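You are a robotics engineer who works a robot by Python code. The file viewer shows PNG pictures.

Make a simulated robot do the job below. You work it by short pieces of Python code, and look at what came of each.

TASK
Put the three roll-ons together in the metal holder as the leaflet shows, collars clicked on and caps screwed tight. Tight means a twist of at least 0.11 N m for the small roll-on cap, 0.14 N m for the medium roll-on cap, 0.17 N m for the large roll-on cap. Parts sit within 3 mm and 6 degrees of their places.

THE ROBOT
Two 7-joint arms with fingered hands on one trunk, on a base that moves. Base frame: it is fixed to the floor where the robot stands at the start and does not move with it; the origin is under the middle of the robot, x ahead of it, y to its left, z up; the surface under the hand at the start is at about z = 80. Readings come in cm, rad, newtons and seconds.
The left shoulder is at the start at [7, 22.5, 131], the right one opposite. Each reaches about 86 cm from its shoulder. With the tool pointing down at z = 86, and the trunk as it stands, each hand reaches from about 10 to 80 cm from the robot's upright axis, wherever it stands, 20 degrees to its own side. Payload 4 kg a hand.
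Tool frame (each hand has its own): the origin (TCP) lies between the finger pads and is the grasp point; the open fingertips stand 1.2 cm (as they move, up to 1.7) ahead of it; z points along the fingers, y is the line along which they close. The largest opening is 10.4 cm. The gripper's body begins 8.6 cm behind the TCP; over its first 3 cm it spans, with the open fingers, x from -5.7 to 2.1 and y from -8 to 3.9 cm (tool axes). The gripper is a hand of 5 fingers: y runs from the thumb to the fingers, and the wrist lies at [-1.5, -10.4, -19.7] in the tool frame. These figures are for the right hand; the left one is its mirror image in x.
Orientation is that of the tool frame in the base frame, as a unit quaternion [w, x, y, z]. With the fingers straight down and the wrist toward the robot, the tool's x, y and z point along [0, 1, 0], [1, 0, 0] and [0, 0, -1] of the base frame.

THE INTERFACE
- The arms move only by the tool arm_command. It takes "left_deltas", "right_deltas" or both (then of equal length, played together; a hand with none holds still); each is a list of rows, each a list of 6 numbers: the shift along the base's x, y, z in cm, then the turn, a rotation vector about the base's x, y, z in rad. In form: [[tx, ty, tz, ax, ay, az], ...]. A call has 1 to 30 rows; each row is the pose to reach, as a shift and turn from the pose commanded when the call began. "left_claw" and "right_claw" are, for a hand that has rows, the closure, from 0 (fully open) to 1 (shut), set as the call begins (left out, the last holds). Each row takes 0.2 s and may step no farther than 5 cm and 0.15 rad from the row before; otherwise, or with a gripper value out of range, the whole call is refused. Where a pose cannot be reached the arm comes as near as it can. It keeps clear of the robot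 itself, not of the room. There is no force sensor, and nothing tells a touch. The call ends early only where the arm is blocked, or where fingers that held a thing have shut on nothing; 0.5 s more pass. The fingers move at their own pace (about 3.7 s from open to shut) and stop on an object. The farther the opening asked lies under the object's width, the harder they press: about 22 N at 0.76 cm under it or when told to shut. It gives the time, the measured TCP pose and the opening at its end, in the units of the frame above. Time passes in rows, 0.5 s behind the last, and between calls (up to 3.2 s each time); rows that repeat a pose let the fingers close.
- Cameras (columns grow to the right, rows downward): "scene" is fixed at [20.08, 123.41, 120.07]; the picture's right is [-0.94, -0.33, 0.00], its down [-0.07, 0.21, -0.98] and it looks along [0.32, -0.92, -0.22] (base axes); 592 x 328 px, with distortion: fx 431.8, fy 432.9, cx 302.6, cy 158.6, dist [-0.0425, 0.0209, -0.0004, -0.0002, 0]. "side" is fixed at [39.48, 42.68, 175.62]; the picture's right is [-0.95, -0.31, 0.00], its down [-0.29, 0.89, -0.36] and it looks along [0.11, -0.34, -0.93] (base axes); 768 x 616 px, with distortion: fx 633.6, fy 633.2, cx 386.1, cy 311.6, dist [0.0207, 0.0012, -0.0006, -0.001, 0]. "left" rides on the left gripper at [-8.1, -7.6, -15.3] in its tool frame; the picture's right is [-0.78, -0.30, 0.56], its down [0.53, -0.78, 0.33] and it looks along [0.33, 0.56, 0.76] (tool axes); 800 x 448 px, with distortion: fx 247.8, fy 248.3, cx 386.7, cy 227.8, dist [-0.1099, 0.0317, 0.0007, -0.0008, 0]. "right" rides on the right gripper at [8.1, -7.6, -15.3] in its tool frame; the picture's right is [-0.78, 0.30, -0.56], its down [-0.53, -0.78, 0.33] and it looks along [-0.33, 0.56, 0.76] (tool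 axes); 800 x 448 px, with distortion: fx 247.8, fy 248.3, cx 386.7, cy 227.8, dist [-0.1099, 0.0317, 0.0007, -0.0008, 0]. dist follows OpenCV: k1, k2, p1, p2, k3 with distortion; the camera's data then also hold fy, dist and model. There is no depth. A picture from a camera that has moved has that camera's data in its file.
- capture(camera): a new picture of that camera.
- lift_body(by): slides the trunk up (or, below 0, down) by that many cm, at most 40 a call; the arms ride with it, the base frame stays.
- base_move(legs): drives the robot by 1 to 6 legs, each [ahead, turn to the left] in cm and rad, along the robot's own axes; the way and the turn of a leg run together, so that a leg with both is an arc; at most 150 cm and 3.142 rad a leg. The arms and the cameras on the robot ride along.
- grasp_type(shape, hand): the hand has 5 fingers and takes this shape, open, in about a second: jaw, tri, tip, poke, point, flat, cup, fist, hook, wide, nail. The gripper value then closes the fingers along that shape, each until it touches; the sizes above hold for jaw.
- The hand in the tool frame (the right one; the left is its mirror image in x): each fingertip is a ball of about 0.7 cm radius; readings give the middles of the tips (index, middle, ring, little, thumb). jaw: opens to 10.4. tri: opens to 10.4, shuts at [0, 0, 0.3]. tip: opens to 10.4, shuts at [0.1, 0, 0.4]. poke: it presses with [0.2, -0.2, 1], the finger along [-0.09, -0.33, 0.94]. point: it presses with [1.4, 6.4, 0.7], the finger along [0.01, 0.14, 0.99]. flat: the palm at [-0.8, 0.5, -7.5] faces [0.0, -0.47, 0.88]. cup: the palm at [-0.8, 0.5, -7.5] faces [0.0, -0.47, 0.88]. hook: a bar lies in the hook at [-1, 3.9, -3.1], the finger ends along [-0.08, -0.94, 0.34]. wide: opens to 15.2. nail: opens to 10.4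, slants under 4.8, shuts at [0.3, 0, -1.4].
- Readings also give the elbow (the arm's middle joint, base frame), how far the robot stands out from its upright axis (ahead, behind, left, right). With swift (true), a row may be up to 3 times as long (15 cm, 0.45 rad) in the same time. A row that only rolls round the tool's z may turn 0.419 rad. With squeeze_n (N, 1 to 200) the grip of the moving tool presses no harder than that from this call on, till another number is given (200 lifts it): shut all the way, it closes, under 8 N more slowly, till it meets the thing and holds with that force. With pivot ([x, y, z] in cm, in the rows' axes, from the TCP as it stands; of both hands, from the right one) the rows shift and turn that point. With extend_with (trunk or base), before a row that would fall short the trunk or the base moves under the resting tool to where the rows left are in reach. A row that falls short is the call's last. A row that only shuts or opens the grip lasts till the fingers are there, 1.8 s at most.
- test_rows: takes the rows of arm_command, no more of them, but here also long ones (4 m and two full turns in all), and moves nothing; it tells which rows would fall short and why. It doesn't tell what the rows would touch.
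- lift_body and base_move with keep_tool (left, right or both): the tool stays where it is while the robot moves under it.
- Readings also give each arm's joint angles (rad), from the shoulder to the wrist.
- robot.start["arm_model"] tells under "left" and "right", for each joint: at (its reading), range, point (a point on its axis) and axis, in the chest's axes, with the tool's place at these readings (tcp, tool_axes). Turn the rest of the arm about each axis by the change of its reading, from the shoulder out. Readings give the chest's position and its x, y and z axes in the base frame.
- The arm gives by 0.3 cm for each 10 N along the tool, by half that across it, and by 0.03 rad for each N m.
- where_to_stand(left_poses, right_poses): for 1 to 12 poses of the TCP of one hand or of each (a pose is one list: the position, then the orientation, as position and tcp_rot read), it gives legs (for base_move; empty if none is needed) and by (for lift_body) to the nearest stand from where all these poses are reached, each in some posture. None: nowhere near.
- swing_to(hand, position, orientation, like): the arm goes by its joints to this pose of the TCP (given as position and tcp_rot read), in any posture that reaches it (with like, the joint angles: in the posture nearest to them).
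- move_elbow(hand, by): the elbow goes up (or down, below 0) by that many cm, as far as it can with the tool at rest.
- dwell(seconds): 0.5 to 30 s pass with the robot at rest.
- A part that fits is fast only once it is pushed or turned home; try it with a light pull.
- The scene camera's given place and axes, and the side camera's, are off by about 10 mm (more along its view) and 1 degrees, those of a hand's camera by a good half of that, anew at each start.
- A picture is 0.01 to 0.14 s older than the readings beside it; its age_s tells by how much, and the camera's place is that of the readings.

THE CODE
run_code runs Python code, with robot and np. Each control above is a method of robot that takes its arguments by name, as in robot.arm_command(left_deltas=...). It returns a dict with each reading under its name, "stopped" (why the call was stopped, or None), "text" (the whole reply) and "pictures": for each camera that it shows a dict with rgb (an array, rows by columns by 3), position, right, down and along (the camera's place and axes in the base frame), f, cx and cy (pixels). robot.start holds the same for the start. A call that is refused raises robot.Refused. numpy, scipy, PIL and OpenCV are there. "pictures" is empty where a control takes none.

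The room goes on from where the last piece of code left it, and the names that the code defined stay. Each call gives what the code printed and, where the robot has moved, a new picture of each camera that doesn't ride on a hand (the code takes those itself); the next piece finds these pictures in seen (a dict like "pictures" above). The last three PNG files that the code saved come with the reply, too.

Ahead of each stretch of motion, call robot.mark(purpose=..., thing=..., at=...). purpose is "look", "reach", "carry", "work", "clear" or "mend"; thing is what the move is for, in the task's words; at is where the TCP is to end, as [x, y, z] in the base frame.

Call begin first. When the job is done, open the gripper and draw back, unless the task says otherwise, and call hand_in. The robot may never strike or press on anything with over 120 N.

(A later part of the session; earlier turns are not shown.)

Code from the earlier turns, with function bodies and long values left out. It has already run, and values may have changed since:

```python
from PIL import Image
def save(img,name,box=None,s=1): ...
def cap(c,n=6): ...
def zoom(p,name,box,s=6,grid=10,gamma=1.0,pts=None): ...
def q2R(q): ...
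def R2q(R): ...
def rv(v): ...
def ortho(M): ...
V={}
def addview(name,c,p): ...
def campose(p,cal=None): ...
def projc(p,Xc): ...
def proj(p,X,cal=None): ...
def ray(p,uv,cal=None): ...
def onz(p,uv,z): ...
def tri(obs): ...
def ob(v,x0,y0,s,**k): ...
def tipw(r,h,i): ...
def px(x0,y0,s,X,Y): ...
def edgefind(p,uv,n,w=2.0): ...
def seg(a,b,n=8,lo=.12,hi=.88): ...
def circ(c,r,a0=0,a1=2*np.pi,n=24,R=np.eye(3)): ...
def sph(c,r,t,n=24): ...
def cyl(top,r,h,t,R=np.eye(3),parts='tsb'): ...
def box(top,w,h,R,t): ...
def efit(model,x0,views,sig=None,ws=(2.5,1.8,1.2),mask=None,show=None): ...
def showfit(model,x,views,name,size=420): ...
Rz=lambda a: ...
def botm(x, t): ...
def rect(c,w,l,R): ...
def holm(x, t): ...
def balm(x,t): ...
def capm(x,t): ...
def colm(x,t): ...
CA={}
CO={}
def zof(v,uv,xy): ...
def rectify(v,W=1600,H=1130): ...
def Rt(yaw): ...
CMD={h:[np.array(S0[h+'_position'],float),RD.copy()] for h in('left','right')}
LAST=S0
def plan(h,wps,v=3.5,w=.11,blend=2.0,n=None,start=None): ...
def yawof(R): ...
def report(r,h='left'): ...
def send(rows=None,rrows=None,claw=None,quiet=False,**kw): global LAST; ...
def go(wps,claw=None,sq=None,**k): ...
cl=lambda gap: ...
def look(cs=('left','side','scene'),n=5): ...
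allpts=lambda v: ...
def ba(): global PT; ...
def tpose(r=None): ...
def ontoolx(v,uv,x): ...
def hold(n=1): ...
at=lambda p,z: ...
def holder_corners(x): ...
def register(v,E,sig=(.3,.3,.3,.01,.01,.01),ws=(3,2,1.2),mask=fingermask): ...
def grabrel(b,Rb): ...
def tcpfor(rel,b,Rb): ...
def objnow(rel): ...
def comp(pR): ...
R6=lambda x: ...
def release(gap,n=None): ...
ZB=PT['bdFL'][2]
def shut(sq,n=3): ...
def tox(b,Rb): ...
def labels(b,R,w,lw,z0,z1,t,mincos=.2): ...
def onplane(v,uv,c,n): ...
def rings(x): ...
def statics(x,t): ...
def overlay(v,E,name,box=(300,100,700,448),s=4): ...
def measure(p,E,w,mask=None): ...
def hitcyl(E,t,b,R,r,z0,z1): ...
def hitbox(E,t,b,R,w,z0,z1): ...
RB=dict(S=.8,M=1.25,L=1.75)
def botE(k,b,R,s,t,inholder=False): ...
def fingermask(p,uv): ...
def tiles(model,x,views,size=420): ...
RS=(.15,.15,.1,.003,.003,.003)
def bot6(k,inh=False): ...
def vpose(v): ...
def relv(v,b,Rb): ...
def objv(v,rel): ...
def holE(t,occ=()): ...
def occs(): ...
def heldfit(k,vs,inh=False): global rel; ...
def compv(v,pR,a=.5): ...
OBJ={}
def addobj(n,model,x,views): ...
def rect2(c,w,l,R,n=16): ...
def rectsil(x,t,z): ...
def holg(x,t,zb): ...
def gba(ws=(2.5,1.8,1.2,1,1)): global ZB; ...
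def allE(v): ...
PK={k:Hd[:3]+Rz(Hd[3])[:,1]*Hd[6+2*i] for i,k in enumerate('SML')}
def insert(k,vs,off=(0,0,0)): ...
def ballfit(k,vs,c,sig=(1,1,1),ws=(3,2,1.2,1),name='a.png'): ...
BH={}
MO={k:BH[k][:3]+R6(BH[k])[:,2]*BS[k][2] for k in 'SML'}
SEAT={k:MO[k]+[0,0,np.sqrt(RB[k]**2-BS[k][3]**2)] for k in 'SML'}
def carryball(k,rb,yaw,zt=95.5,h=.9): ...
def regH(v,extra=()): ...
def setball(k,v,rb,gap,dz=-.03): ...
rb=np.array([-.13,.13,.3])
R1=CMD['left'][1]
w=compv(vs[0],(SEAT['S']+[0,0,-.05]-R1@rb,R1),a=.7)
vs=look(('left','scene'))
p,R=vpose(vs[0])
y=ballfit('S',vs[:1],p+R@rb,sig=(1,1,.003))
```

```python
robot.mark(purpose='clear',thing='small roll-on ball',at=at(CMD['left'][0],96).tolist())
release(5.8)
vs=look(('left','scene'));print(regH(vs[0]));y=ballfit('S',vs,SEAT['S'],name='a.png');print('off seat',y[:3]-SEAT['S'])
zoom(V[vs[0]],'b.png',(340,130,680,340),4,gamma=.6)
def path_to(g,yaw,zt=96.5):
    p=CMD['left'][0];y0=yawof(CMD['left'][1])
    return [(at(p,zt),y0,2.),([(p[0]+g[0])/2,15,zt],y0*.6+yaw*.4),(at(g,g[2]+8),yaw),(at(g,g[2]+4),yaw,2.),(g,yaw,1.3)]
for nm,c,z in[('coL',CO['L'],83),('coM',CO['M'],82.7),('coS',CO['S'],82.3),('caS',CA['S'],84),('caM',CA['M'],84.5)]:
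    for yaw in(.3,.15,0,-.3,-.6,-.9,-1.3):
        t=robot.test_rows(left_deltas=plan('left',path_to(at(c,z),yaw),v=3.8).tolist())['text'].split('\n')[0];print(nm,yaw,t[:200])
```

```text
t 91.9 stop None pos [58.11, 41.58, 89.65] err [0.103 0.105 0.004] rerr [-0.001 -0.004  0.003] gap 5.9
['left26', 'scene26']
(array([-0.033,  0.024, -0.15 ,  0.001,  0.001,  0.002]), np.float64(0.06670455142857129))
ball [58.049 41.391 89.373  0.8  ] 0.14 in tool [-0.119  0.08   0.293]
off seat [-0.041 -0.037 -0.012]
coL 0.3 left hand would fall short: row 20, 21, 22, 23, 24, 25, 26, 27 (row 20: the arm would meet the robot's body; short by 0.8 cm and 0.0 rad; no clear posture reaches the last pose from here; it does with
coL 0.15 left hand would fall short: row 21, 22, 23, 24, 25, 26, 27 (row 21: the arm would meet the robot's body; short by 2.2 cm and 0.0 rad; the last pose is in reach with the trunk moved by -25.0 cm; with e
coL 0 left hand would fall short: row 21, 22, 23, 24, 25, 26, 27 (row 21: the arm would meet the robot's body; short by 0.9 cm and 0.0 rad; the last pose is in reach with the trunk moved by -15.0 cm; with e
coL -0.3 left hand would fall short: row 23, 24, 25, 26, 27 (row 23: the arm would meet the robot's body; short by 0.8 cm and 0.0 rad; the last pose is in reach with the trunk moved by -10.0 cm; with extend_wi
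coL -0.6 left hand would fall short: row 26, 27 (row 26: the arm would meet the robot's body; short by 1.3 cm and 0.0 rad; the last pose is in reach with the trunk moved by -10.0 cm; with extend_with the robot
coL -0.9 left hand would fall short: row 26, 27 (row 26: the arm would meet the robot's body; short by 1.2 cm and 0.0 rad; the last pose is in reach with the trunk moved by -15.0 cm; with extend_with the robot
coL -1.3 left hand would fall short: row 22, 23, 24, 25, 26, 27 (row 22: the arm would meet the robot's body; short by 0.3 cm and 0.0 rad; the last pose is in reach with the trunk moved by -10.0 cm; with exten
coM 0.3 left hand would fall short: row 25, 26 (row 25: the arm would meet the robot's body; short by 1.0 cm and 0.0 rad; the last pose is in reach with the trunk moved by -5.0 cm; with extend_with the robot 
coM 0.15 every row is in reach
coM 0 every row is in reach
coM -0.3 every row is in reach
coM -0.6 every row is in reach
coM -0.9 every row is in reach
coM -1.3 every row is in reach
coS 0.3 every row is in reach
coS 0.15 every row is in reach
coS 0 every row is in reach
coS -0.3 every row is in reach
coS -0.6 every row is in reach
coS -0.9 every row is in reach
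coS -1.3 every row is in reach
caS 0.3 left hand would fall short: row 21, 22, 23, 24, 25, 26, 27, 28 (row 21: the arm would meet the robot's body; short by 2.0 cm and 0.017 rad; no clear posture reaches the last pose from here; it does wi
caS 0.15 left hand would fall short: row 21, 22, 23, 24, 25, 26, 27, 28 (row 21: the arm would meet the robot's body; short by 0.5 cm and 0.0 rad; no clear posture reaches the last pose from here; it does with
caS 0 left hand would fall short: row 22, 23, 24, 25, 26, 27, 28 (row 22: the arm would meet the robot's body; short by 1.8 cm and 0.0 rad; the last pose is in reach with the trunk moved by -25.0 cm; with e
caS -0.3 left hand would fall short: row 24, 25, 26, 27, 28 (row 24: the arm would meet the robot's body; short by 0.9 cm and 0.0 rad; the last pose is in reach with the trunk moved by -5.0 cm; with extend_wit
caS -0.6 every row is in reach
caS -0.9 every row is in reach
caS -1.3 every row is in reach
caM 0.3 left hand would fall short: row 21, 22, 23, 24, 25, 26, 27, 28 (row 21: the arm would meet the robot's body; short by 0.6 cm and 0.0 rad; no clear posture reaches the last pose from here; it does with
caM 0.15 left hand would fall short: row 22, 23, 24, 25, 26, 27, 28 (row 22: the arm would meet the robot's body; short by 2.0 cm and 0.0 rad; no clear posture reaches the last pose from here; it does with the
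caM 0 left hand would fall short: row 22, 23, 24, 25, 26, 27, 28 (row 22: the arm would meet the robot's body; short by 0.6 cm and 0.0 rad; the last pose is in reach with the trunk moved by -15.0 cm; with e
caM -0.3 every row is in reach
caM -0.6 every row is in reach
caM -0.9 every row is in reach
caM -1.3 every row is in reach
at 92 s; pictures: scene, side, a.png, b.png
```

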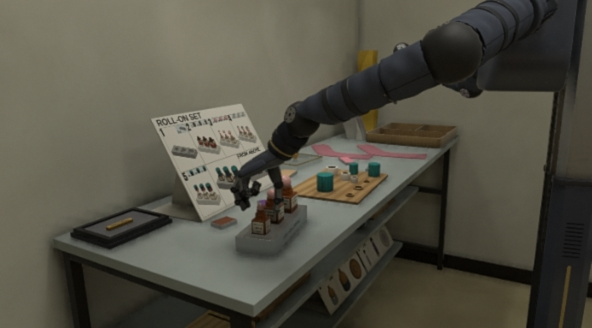

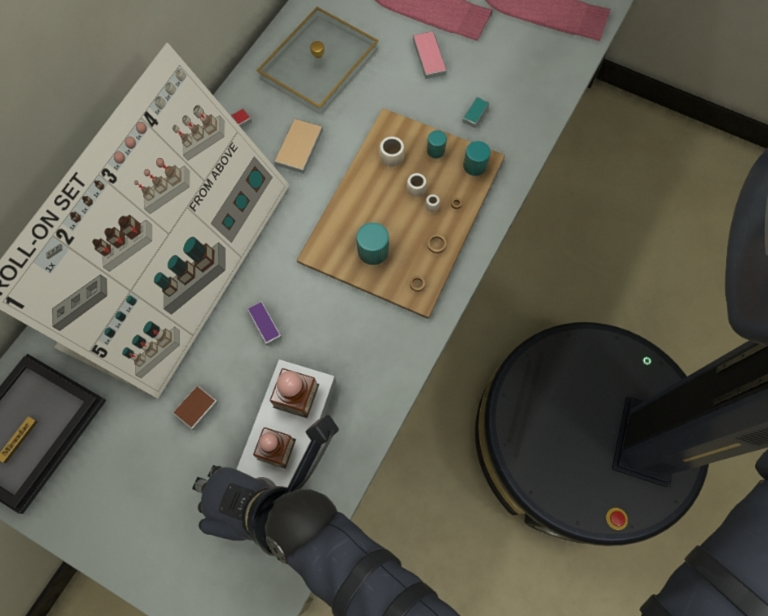

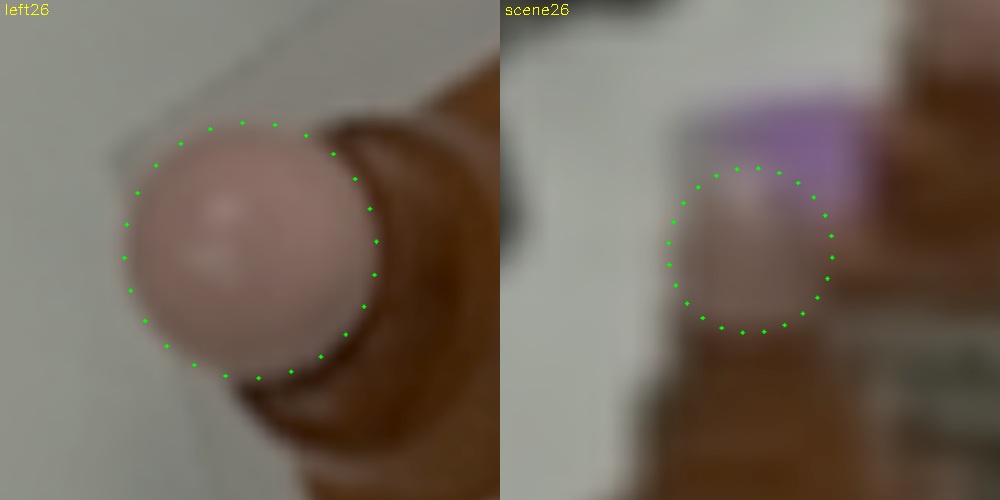

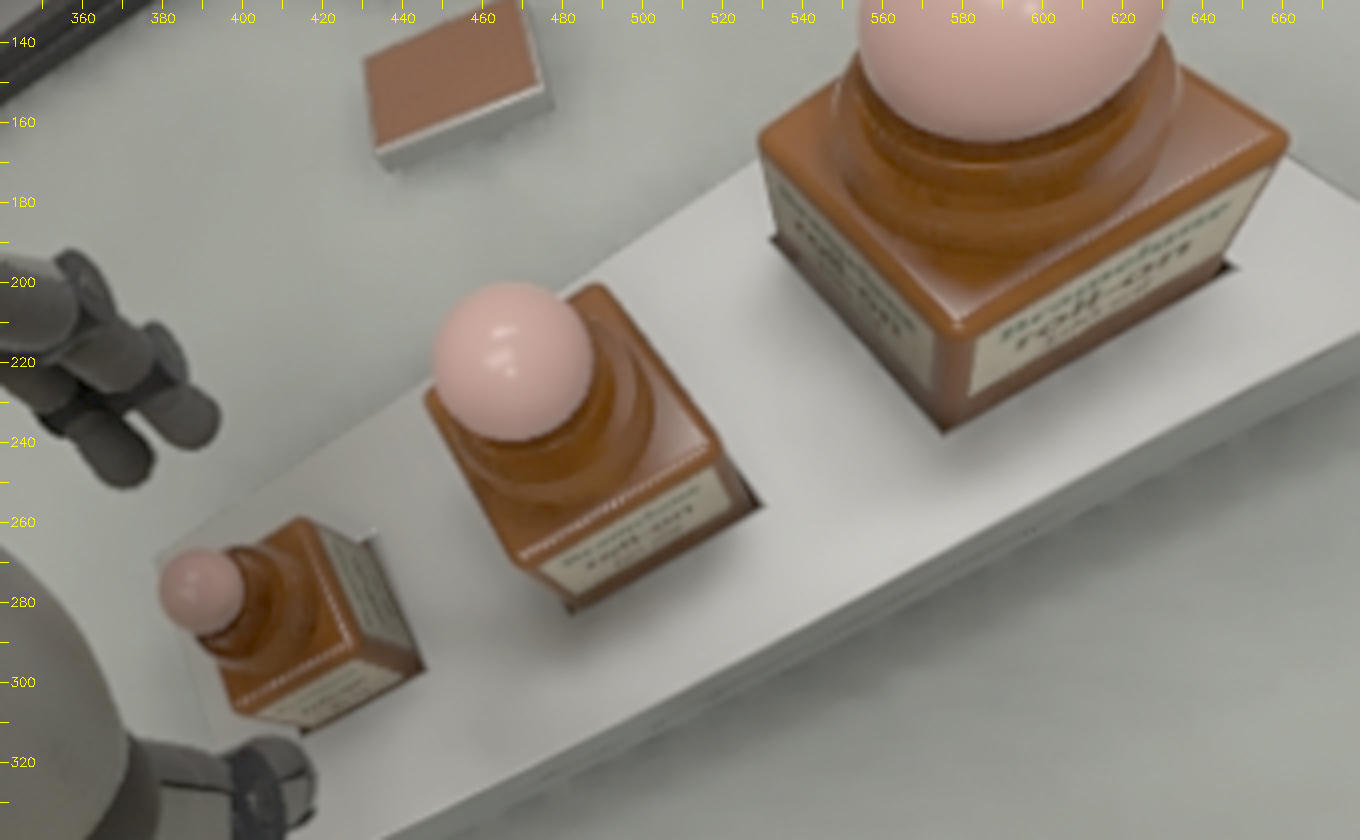

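```python
for dz in(0,6):
  for k in 'SL':
    for sg in(1,-1):
        d=at(PK[k],92+dz)-CMD['left'][0];rows=[[*d,0,0,sg*a] for a in np.arange(0,3,.1)]
        print(dz,k,sg,robot.test_rows(left_deltas=rows)['text'].split('\n')[0][:170])
p=CMD['left'][0];g=at(CO['L'],89)
print(robot.test_rows(left_deltas=plan('left',[(at(p,96.5),0,2.),([58,15,96.5],-.2),(at(g,95),-.55),(g,-.55)],v=3.8).tolist())['text'])
def neckm(x,t): # x,y,ztop of boss,r boss,h boss
    d=t[:2]-x[:2];a=np.arctan2(d[1],d[0])
    return np.vstack([circ(x[:3],x[3],a-1.4,a+1.4,16),circ(x[:3]-[0,0,x[4]],x[3],a-1.4,a+1.4,16),cyl(x[:3],x[3],x[4],t,parts='s')])
ims=[]
for k,vv in dict(S=['left26','left24','left13','scene22'],M=['left26','left21','left13','scene22'],L=['left26','left17','left21','scene22']).items():
    y,e=efit(neckm,[*(MO[k]-[0,0,.85]),RB[k]+.35,1.15],vv,mask=fingermask,ws=(2,1.5,1));print(k,y,e,MO[k]);ims.append(tiles(neckm,y,vv))
    vv=dict(S=['left26','scene26'],M=['left26','left24','left21','side22','scene22'],L=['left26','left24','left21','left17','side22','scene22'])[k]
    print('ball',efit(balm,[*SEAT[k],RB[k]],vv,mask=fingermask))
Image.fromarray(np.vstack(ims)).save('a.png')
```

```text
0 S 1 left hand would fall short: row 29, 30 (row 29: joint 4 at its end (1 is at the shoulder); short by 0.2 cm and 0.105 rad; the last pose is in reach with the trunk moved b
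0 S -1 left hand would fall short: row 19, 20, 21, 22, 23, 24, 25, 26, 27, 28, 29, 30 (row 19: joint 4 at its end (1 is at the shoulder); short by 0.2 cm and 0.105 rad; no clear
0 L 1 every row is in reach
0 L -1 left hand would fall short: row 27, 28, 29, 30 (row 27: joint 4 at its end (1 is at the shoulder); short by 0.2 cm and 0.052 rad; the last pose is in reach with the trunk
6 S 1 every row is in reach
6 S -1 left hand would fall short: row 21, 22, 23, 24, 25, 26, 27, 28, 29, 30 (row 21: the arm is stretched; short by 0.1 cm and 0.087 rad; no clear posture reaches the last pos
6 L 1 left hand would fall short: row 28, 29, 30 (row 28: joint 6, 7 at its end (1 is at the shoulder); short by 0.2 cm and 0.105 rad; another posture of the arm reaches the la
6 L -1 every row is in reach
every row is in reach
left fingertips at the last pose, as now bent (base frame): [[61.2, -22.7, 88.7], [62.2, -21.2, 88.7], [59.3, -17.5, 94.7], [59.8, -16.5, 95.3], [55.4, -18.1, 88.8]]
S [58.041 41.393 88.093  1.122  1.36 ] 0.21 [58.091 41.428 88.873]
ball (array([58.051, 41.392, 89.367,  0.8  ]), 0.08)
M [58.265 34.335 88.967  1.704  1.542] 0.33 [58.206 34.322 89.583]
ball (array([58.387, 34.347, 89.951,  1.268]), 0.23)
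L [58.413 26.094 89.309  2.219  1.501] 0.34 [58.424 26.064 89.887]
ball (array([58.406, 26.098, 90.835,  1.752]), 0.2)
at 92 s; pictures: scene, side, a.png
```

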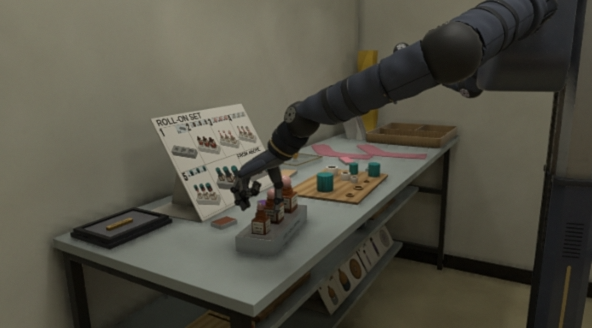

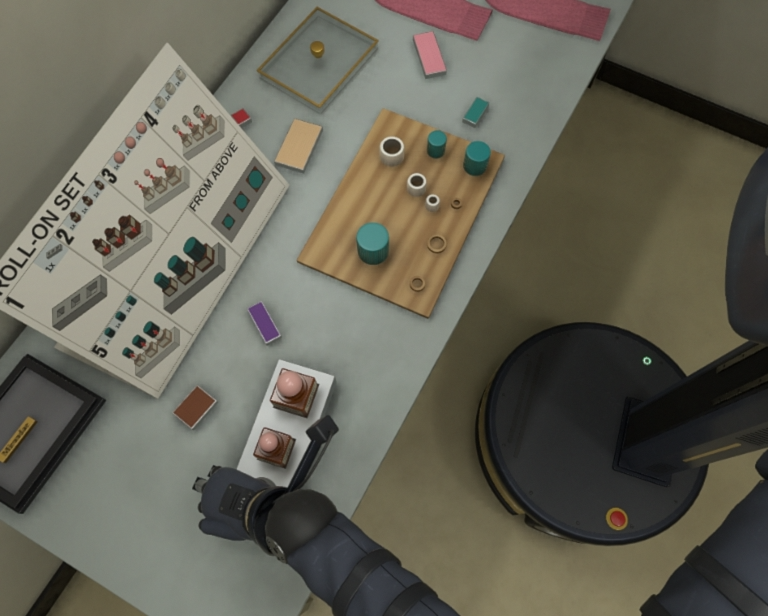

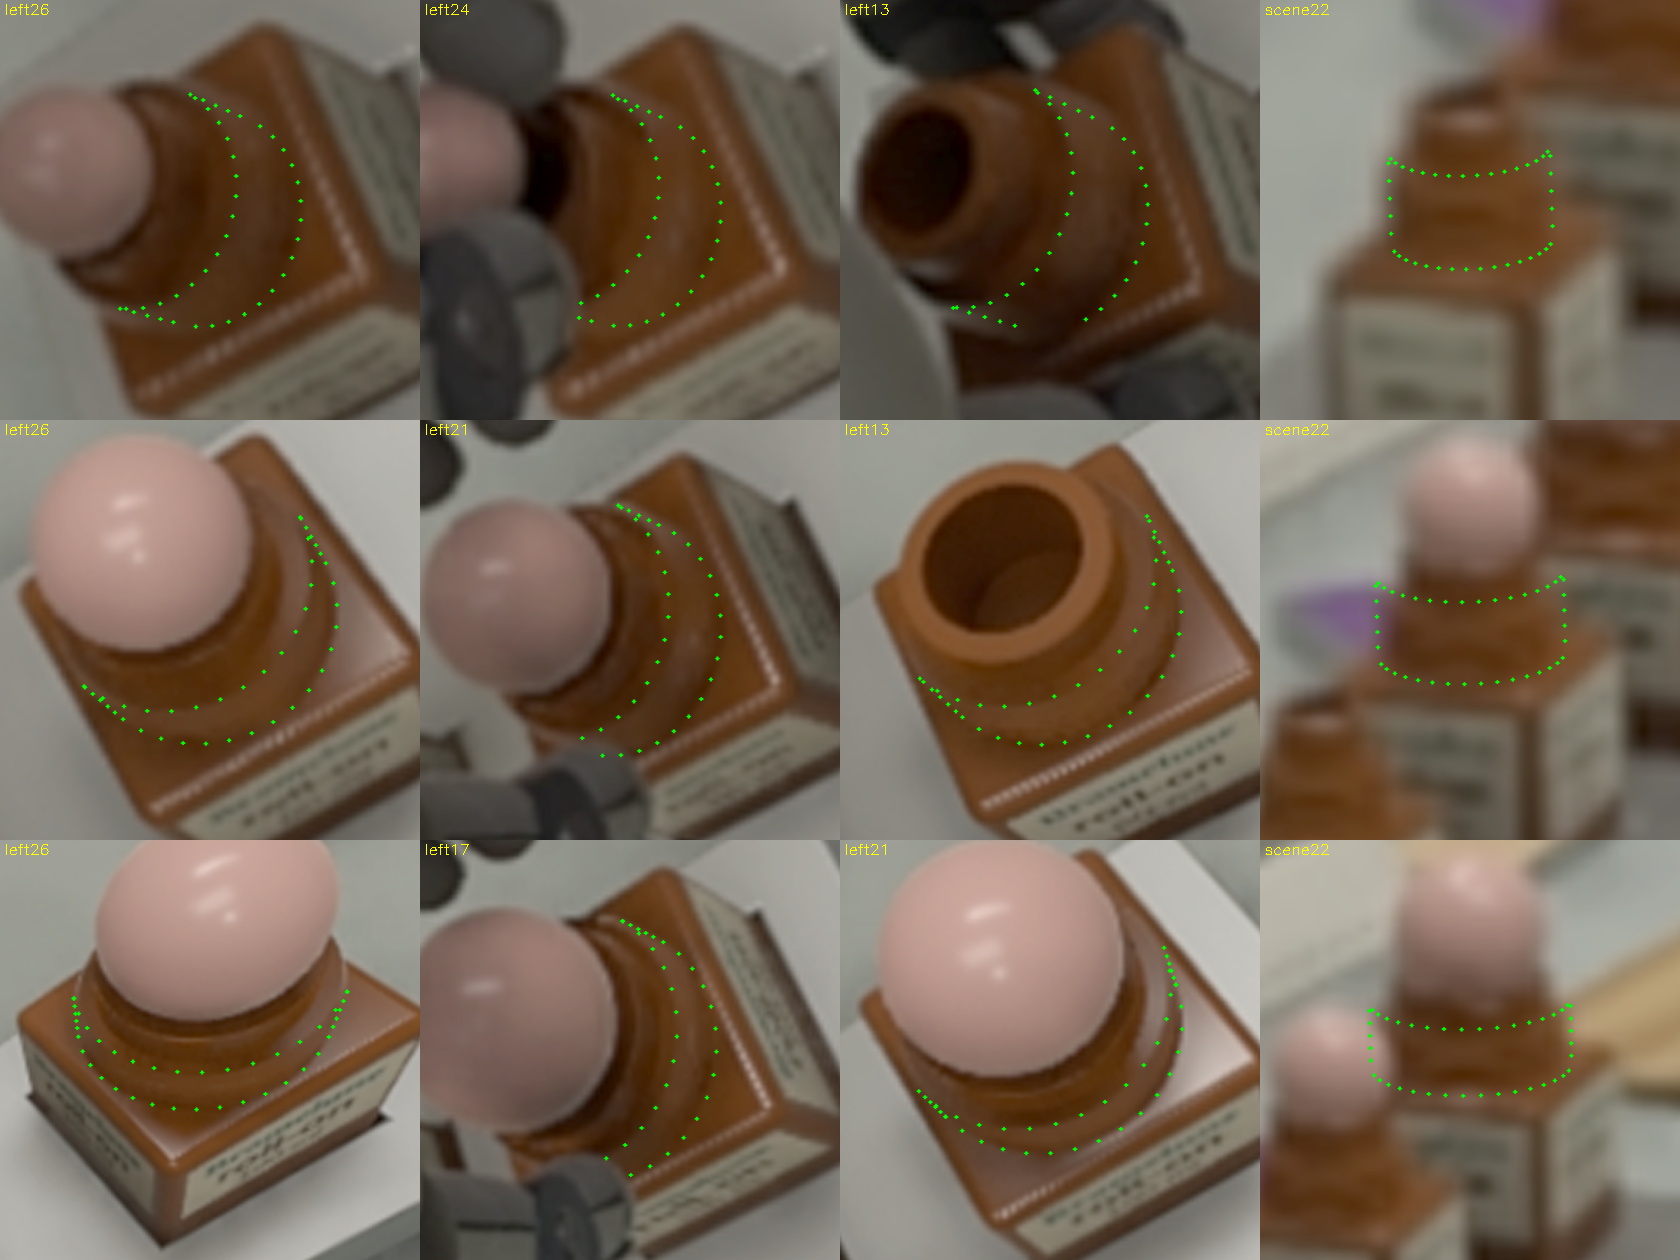

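```python
yc=-.55;g=at(CO['L'],82.85)+Rt(yc)@[0,.1,0]
robot.mark(purpose='reach',thing='large roll-on collar',at=g.tolist())
p=CMD['left'][0]
go([(at(p,96.5),0,2.),([58,15,96.5],-.2),(at(g,93),yc)],v=3.8)
z0=LAST['chest position'][2]
r=robot.lift_body(by=-6);LAST=r;print(r['text'])
for h in CMD: CMD[h][0]=CMD[h][0]+[0,0,-6]
report(r)
vs=look(('left','right','side','scene'))
for v in vs[:2]:
    t=campose(V[v])[0];print(register(v,np.vstack([rings(CO[k]) for k in 'SML']+[capm(CA[k],t) for k in 'SML']),RS))
print(vpose(vs[0])[0]-CMD['left'][0])
overlay(vs[0],np.vstack([rings(CO[k]) for k in 'SML']),'a.png',(300,150,700,448),3)
save(V[vs[1]]['rgb'],'b.png',None,2)
```

```text
t 96.8 stop None pos [58.75, -19.99, 93.14] err [0.114 0.156 0.14 ] rerr [-0.001  0.002  0.001] gap 5.9
time: 98.1
left_position: [58.62, -20.04, 87.22]
left_tcp_rot: [0.0, 0.872, 0.489, 0.0]
left_finger_gap: 5.9
left_shape: tri
left_fingertips: [[-0.82, 3.63, 0.39], [0.94, 3.67, 0.47], [2.51, -0.65, -5.57], [3.71, -0.9, -6.19], [0.08, -3.71, 0.27]]
left_joint angles: [1.127, -0.211, -1.477, 0.915, 0.689, -0.935, 0.745]
left_elbow: [36.13, 13.55, 111.72]
right_position: [44.96, -48.93, 98.12]
right_tcp_rot: [0.0, 0.328, 0.945, 0.0]
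right_finger_gap: 10.36
right_shape: jaw
right_fingertips: [[0.54, 5.81, 0.33], [-1.1, 5.94, 0.42], [-2.77, 5.85, -0.07], [-4.28, 5.73, -1.91], [0.01, -5.86, 0.2]]
right_joint angles: [0.211, 0.869, 0.386, 1.532, 1.367, -1.742, -1.012]
right_elbow: [13.25, -48.24, 105.12]
trunk travel left (down, up): [-74.5, 19.5]
robot x, y, heading: [0.66, 0.02, -0.001]
stands out: [65.4, 27.0, 30.8, 63.8]
chest position: [-0.11, 0.1, 124.93]
chest axes: [[1.0, 0.0, 0.0001], [0.0, 1.0, 0.0001], [-0.0001, -0.0001, 1.0]]
t 98.1 stop None pos [58.62, -20.04, 87.22] err [-0.016  0.106  0.22 ] rerr [0.    0.    0.001] gap 5.9
['left27', 'right27', 'side27', 'scene27']
(array([-0.056,  0.052,  0.046,  0.   , -0.004,  0.002]), np.float64(0.1764793980654515))
(array([-0.007,  0.117, -0.112,  0.001,  0.002,  0.001]), np.float64(0.17488503683681733))
[-0.033  0.13   0.194]
at 98 s; pictures: scene, side, a.png, b.png
```

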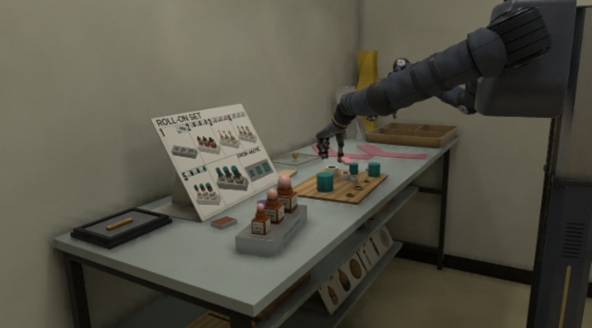

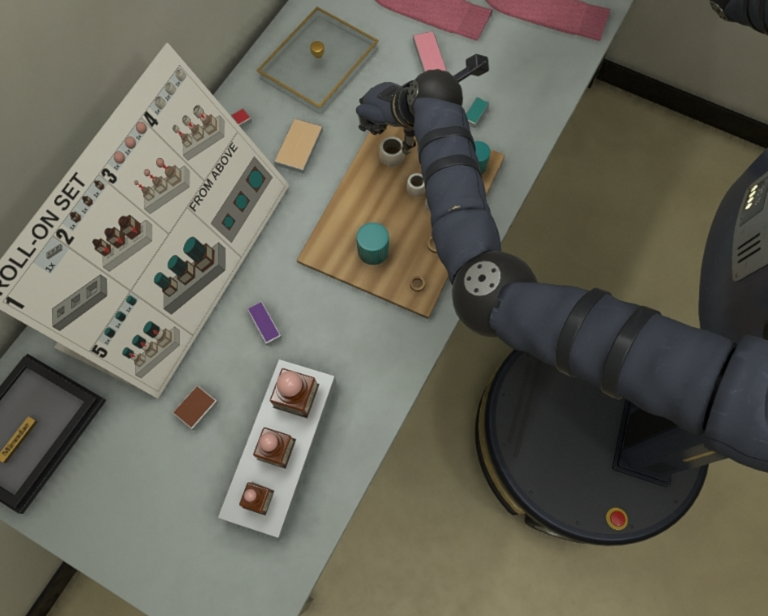

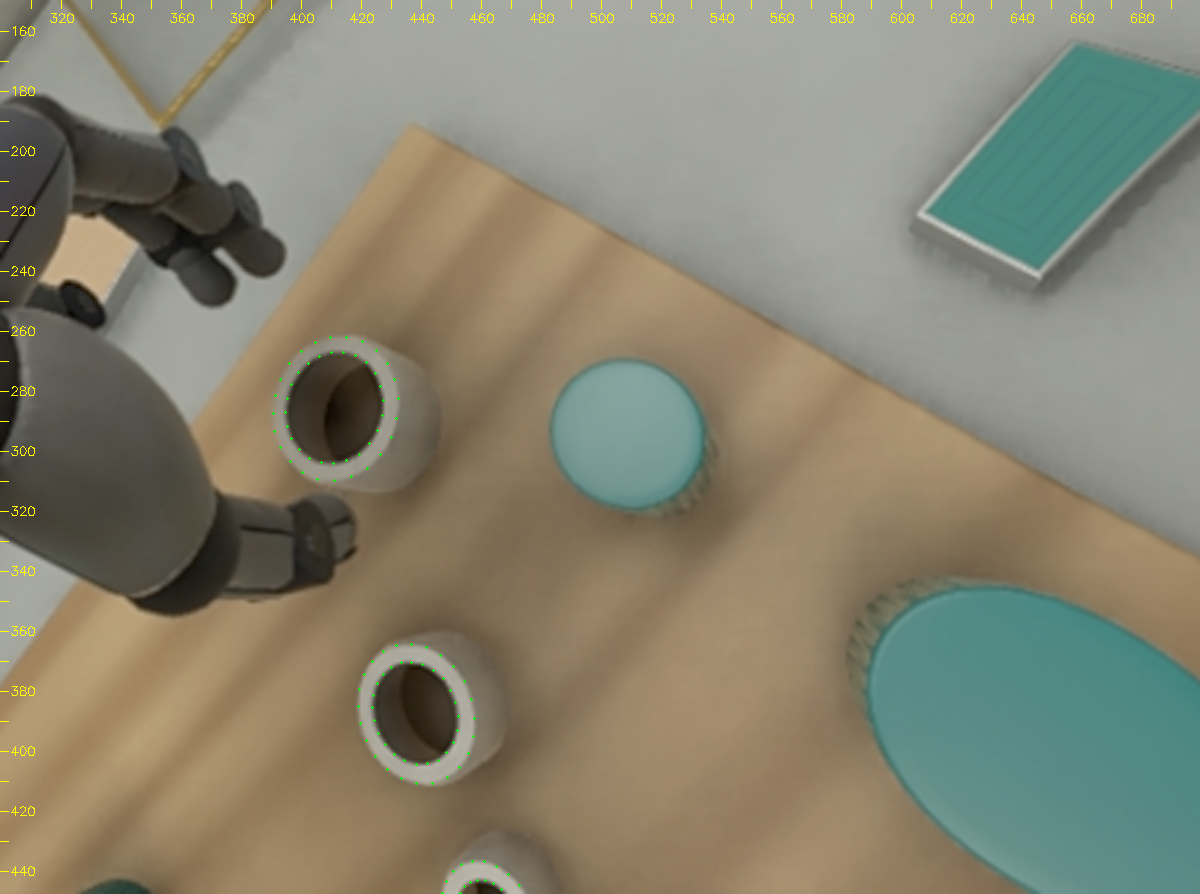

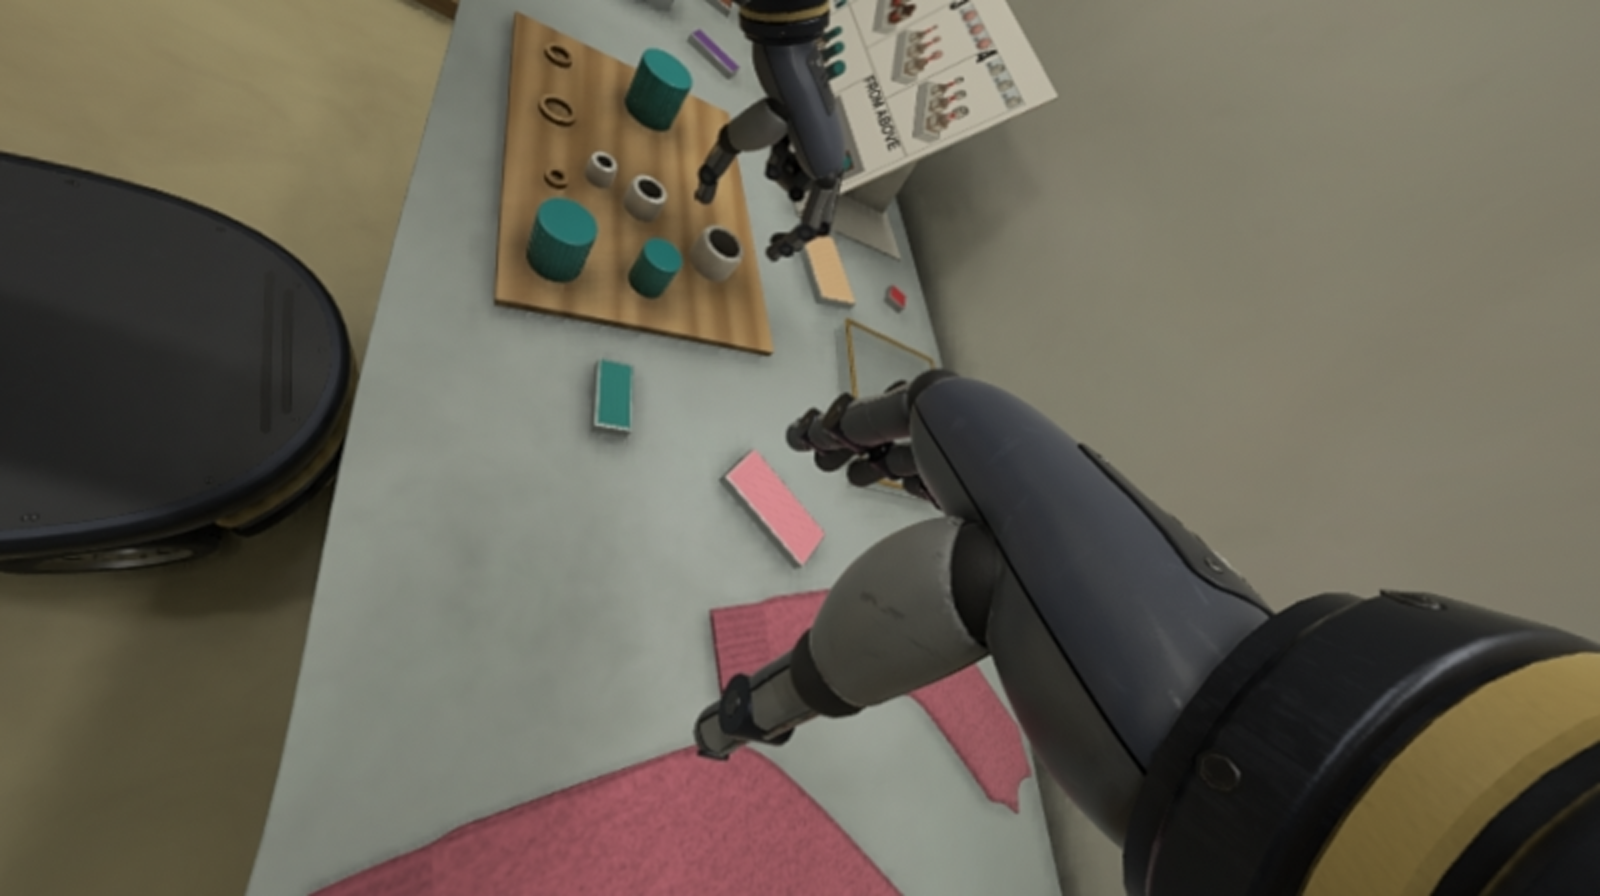

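```python
RD_=V[vs[1]]['d'].copy();RP_=campose(V[vs[1]])
CMD['left'][0]=CMD['left'][0]+[0,.09,.14]
CH=dict(S=2.05,M=2.5,L=3.0);CTOP={k:at(CO[k],ZB+CO[k][2]) for k in 'SML'}
def tipocc(E,v):
    t=campose(V[v])[0];lv='left'+v.lstrip('abcdefghijklmnopqrstuvwxyz');p,R=vpose(lv);vis=np.ones(len(E),bool);D=E[:,:3]-t;L=np.linalg.norm(D,axis=1);D=D/L[:,None]
    tp=np.array(V[v]['r']['left_fingertips'])
    S=[(tp[i],.85) for i in(0,1,4)]+[(tp[i]+[0,.75,-.7],.9) for i in(0,1)]+[(tp[4]+[0,-.45,-1.3],1.05),(tp[4]+[0,-.6,-2.4],1.)]
    for c,r in S:
        c=p+R@c-t;s=D@c;vis&=~((np.linalg.norm(c-s[:,None]*D,axis=1)<r)&(s<L+.2))
    return vis
def viewof(t): return min(CURV,key=lambda v:np.linalg.norm(campose(V[v])[0]-t))
def col5(k,parts='tsb'):
    def m(x,t):
        R=rv([x[3],x[4],0]);E=np.vstack([cyl(x[:3],CO[k][3]+.005,CH[k],t,R,parts),circ(x[:3],CO[k][4],R=R)]);return np.c_[E,tipocc(E,viewof(t))]
    return m
def fit5(model,vs,c,Rb=np.eye(3),sig=(1,1,1,.3,.3),ws=(3,2,1.5,1),name='a.png',use=None):
    global CURV
    CURV=vs;x0=tox(c,Rb)[:5];x,e=efit(model,x0,use or vs,sig=sig,ws=ws,mask=fingermask);R=rv([x[3],x[4],0]);r=relv(vs[0],x[:3],R)
    print('fit',x,e,'in tool',r[0],'axis',r[1][:,2]);showfit(model,x,vs,name,600);return x,r
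g=at(CO['L'],83.0)+Rt(yc)@[0,.1,0]
go([(g,yc)],v=1.4)
shut(20,2)
vs=look(('left','right'));V[vs[1]]['d']=RD_
def regB(v,cols,caps):
    t=campose(V[v])[0];E=rectsil(OBJ['board']['x'],t,ZB)
    return register(v,np.vstack([rings(CO[k]) for k in cols]+[circ(at(CA[k],ZB+CA[k][2]),CA[k][3]) for k in caps]+[E[E[:,6]>.5,:6]]),RS)
print(regB(vs[0],'SM','S'))
x,rel=fit5(col5('L'),vs,CTOP['L'])
```

```text
t 99.4 stop None pos [58.71, -20.14, 82.89] err [ 0.074  0.006 -0.11 ] rerr [0.001 0.003 0.001] gap 5.9
t 101.1 stop None pos [58.73, -20.12, 82.9] err [ 0.094  0.026 -0.1  ] rerr [0.001 0.003 0.001] gap 3.36
[[-0.89, 2.23, 0.35], [0.86, 2.44, 0.44], [2.45, -0.71, -6.07], [3.62, -0.76, -6.64], [0.03, -2.68, 0.32]]
t 102.0 stop None pos [58.73, -20.13, 82.9] err [ 0.094  0.016 -0.1  ] rerr [0.001 0.003 0.001] gap 3.36
[[-0.94, 2.24, 0.33], [0.89, 2.36, 0.34], [2.46, -0.47, -6.49], [3.69, -0.62, -7.03], [0.03, -2.68, 0.32]]
['left28', 'right28']
(array([-0.042, -0.066, -0.044,  0.002,  0.001,  0.002]), np.float64(0.1523347952878876))
fit [ 58.431 -20.215  84.037  -0.023   0.015] 0.29 in tool [-0.093 -0.091 -1.026] axis [ 0.028  0.    -1.   ]
at 102 s; pictures: scene, side, a.png
```

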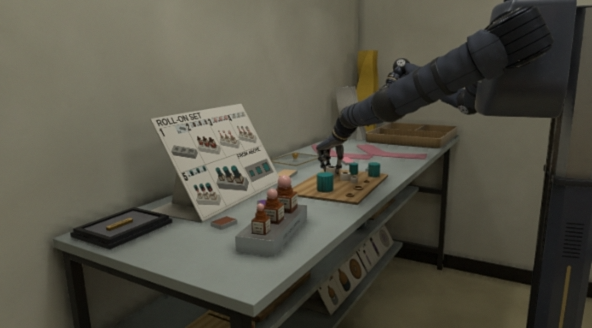

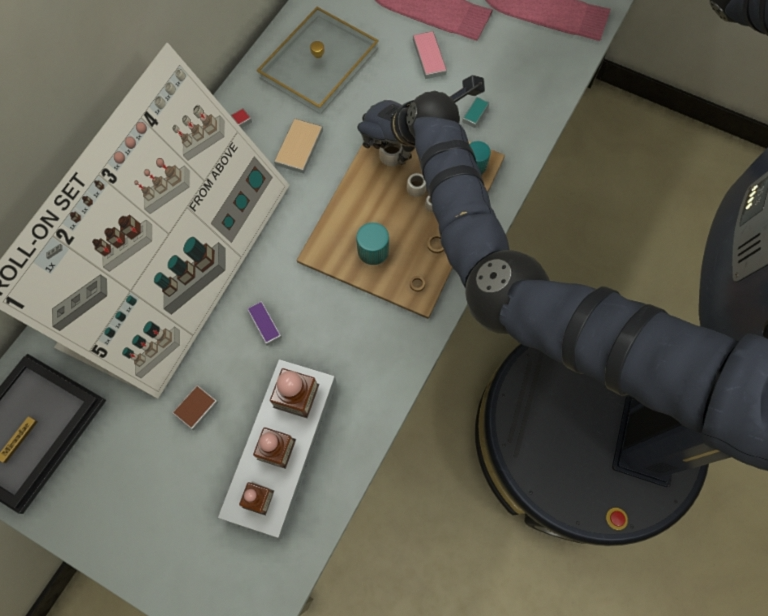

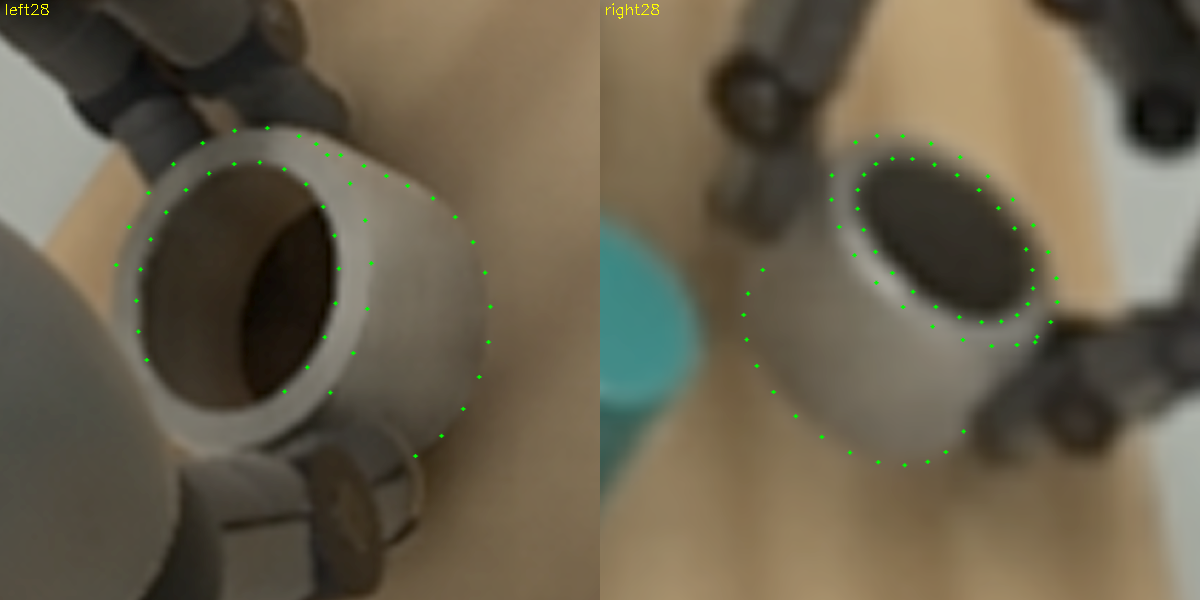

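```python
AX={'S':np.array([58.06,41.40]),'M':np.array([58.26,34.30]),'L':np.array([58.41,26.08])}
BOSS=dict(S=88.08,M=88.65,L=89.1);BALLZ=dict(S=89.37,M=90.09,L=90.84)
def level(rel,yaw):
    R=Rt(yaw);a=R@rel[1][:,2];t=np.cross(a,[0,0,1]);return rv(t)@R
def over(rel,c,yaw):
    R=level(rel,yaw);return np.array(c)-R@rel[0],R
def carry(rel,c,yaw,zt,zl=90):
    p=CMD['left'][0];y0=yawof(CMD['left'][1]);p1,R1=over(rel,c,yaw)
    go([(at(p,zl),y0,2.),([(p[0]+p1[0])/2,12,zt],(y0+yaw)/2),(at(p1,zt),R1),(p1,R1,1.3)],v=3.8)
robot.mark(purpose='carry',thing='large roll-on collar',at=over(rel,at(AX['L'],BOSS['L']+CH['L']),0)[0].tolist())
carry(rel,at(AX['L'],95.4),0.,98)
vs=look(('left','scene'));print(regH(vs[0]));x,rel=fit5(col5('L'),vs,*objv(vs[0],rel));print(x[:2]-AX['L'],vpose(vs[0])[0]-CMD['left'][0])
def botnow(k,vs,name='b.png'):
    y,e=efit(lambda x,t:bot6(k,True)(x,t)[:-24],BH[k],vs,sig=[1,1,.003,.001,.001,.3],ws=(2.5,1.5,1.2,1),mask=fingermask);print('bottle',k,y,e,'moved',(y-BH[k])[[0,1,5]]);return y
botnow('L',vs[:1])
zoom(V[vs[0]],'b.png',(340,220,480,340),8,gamma=.6);zoom(V[vs[1]],'c.png',(255,145,315,215),12,gamma=.6)
```

```text
t 106.6 stop None pos [58.46, 26.2, 94.4] err [-0.041 -0.002  0.022] rerr [0.002 0.004 0.003] gap 3.27
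['left29', 'scene29']
(array([-0.047, -0.006,  0.011, -0.   , -0.001, -0.   ]), np.float64(0.06160516378814588))
fit [58.38  26.067 95.25   0.026  0.008] 0.32 in tool [-0.043 -0.042 -0.92 ] axis [ 0.007  0.005 -1.   ]
[-0.03  -0.013] [-0.083 -0.062 -0.045]
bottle L [58.355 26.026 81.324 -0.004  0.004  0.027] 0.23 moved [-0.037 -0.003 -0.005]
at 107 s; pictures: scene, side, a.png, b.png, c.png
```

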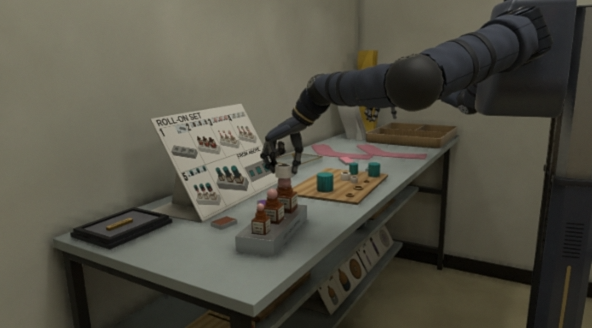

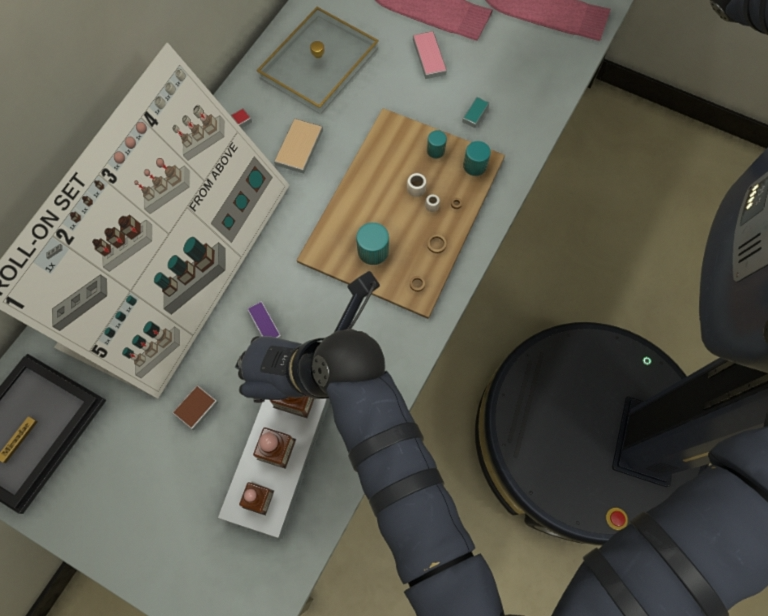

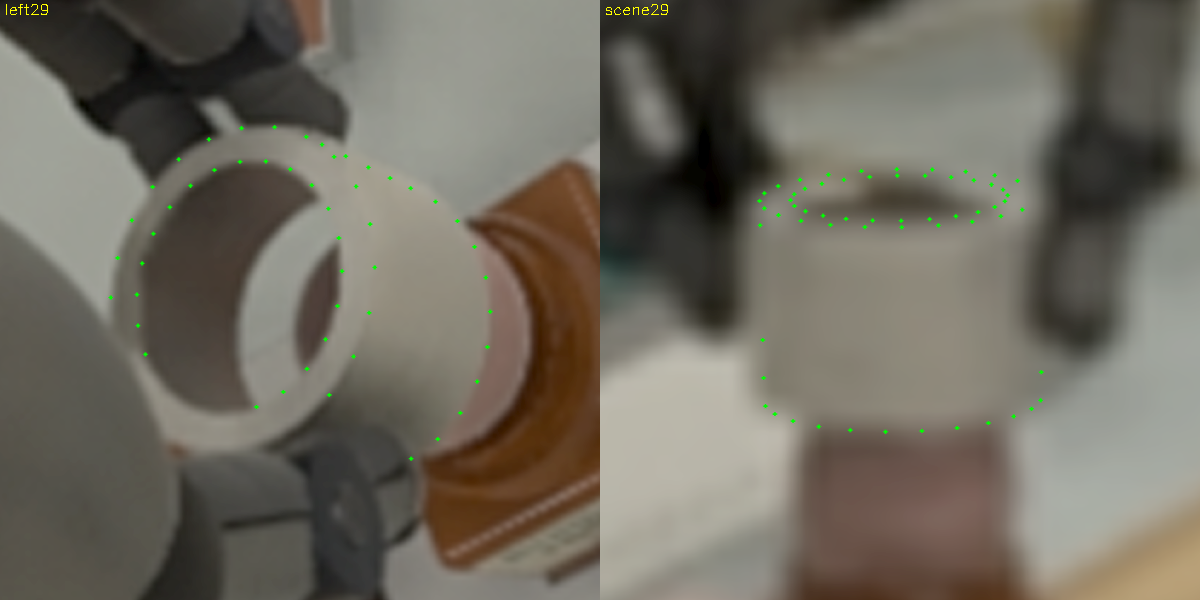

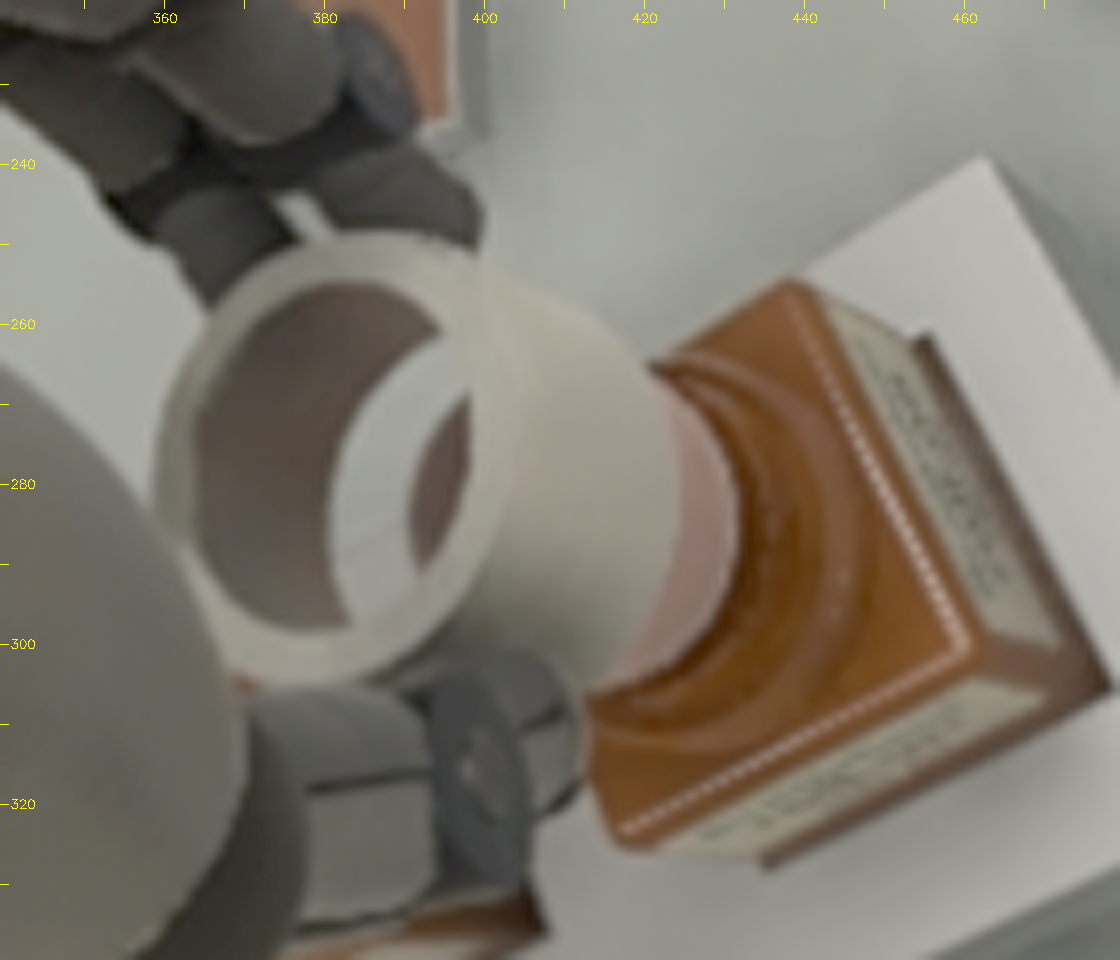

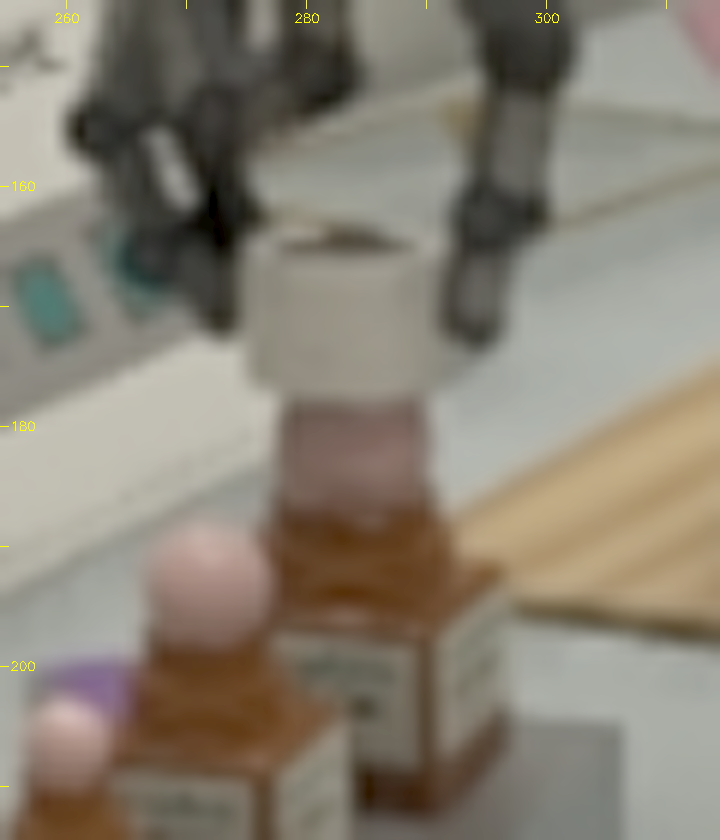

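```python
def colfull(x,t): # x,y,ztop,rtop,rin,rwall,h
    return np.vstack([circ(x[:3],x[3]),circ(x[:3],x[4]),cyl(x[:3],x[5],x[6],t,parts='sb')])
ims=[];CF={}
for k in 'SML':
    vv=['left27','left5','left2','left14','left18','left10','right27']
    if k=='S':
        for v in['left14','left18','left22']: print(regB(v,'SML','SM'))
        vv=['left14','left5','left2','left18','right27']
    CF[k],e=efit(colfull,[*CTOP[k],CO[k][3],CO[k][4],CO[k][3]+.03,CH[k]],vv,mask=fingermask,ws=(2,1.5,1));print(k,CF[k],e);ims.append(tiles(colfull,CF[k],vv[:4]))
Image.fromarray(np.vstack(ims)).save('b.png')
for v in['left27','left14','left5']: print(v,efit(colfull,CF['L'],[v],sig=[1,1,.001,1,1,1,1],mask=fingermask,ws=(1.5,1)))
```

```text
(array([ 0.002, -0.005, -0.081,  0.004, -0.001, -0.003]), np.float64(0.16657549945318312))
(array([ 0.   ,  0.063,  0.027,  0.001, -0.003,  0.001]), np.float64(0.07521533571542788))
(array([-0.025,  0.016, -0.155,  0.001, -0.002, -0.001]), np.float64(0.16297567093081824))
S [ 48.874 -12.729  82.799   1.077   0.718   1.062   2.081] 0.13
M [ 52.468 -15.159  83.251   1.527   1.128   1.51    2.533] 0.13
L [ 58.55  -20.095  83.759   2.024   1.582   2.172   2.786] 0.12
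left27 (array([ 58.543, -20.102,  83.759,   2.018,   1.58 ,   2.168,   2.769]), 0.12)
left14 (array([ 58.562, -20.089,  83.759,   2.028,   1.572,   2.173,   2.807]), 0.12)
left5 (array([ 58.549, -20.087,  83.759,   2.027,   1.576,   2.171,   2.737]), 0.11)
at 107 s; pictures: b.png
```

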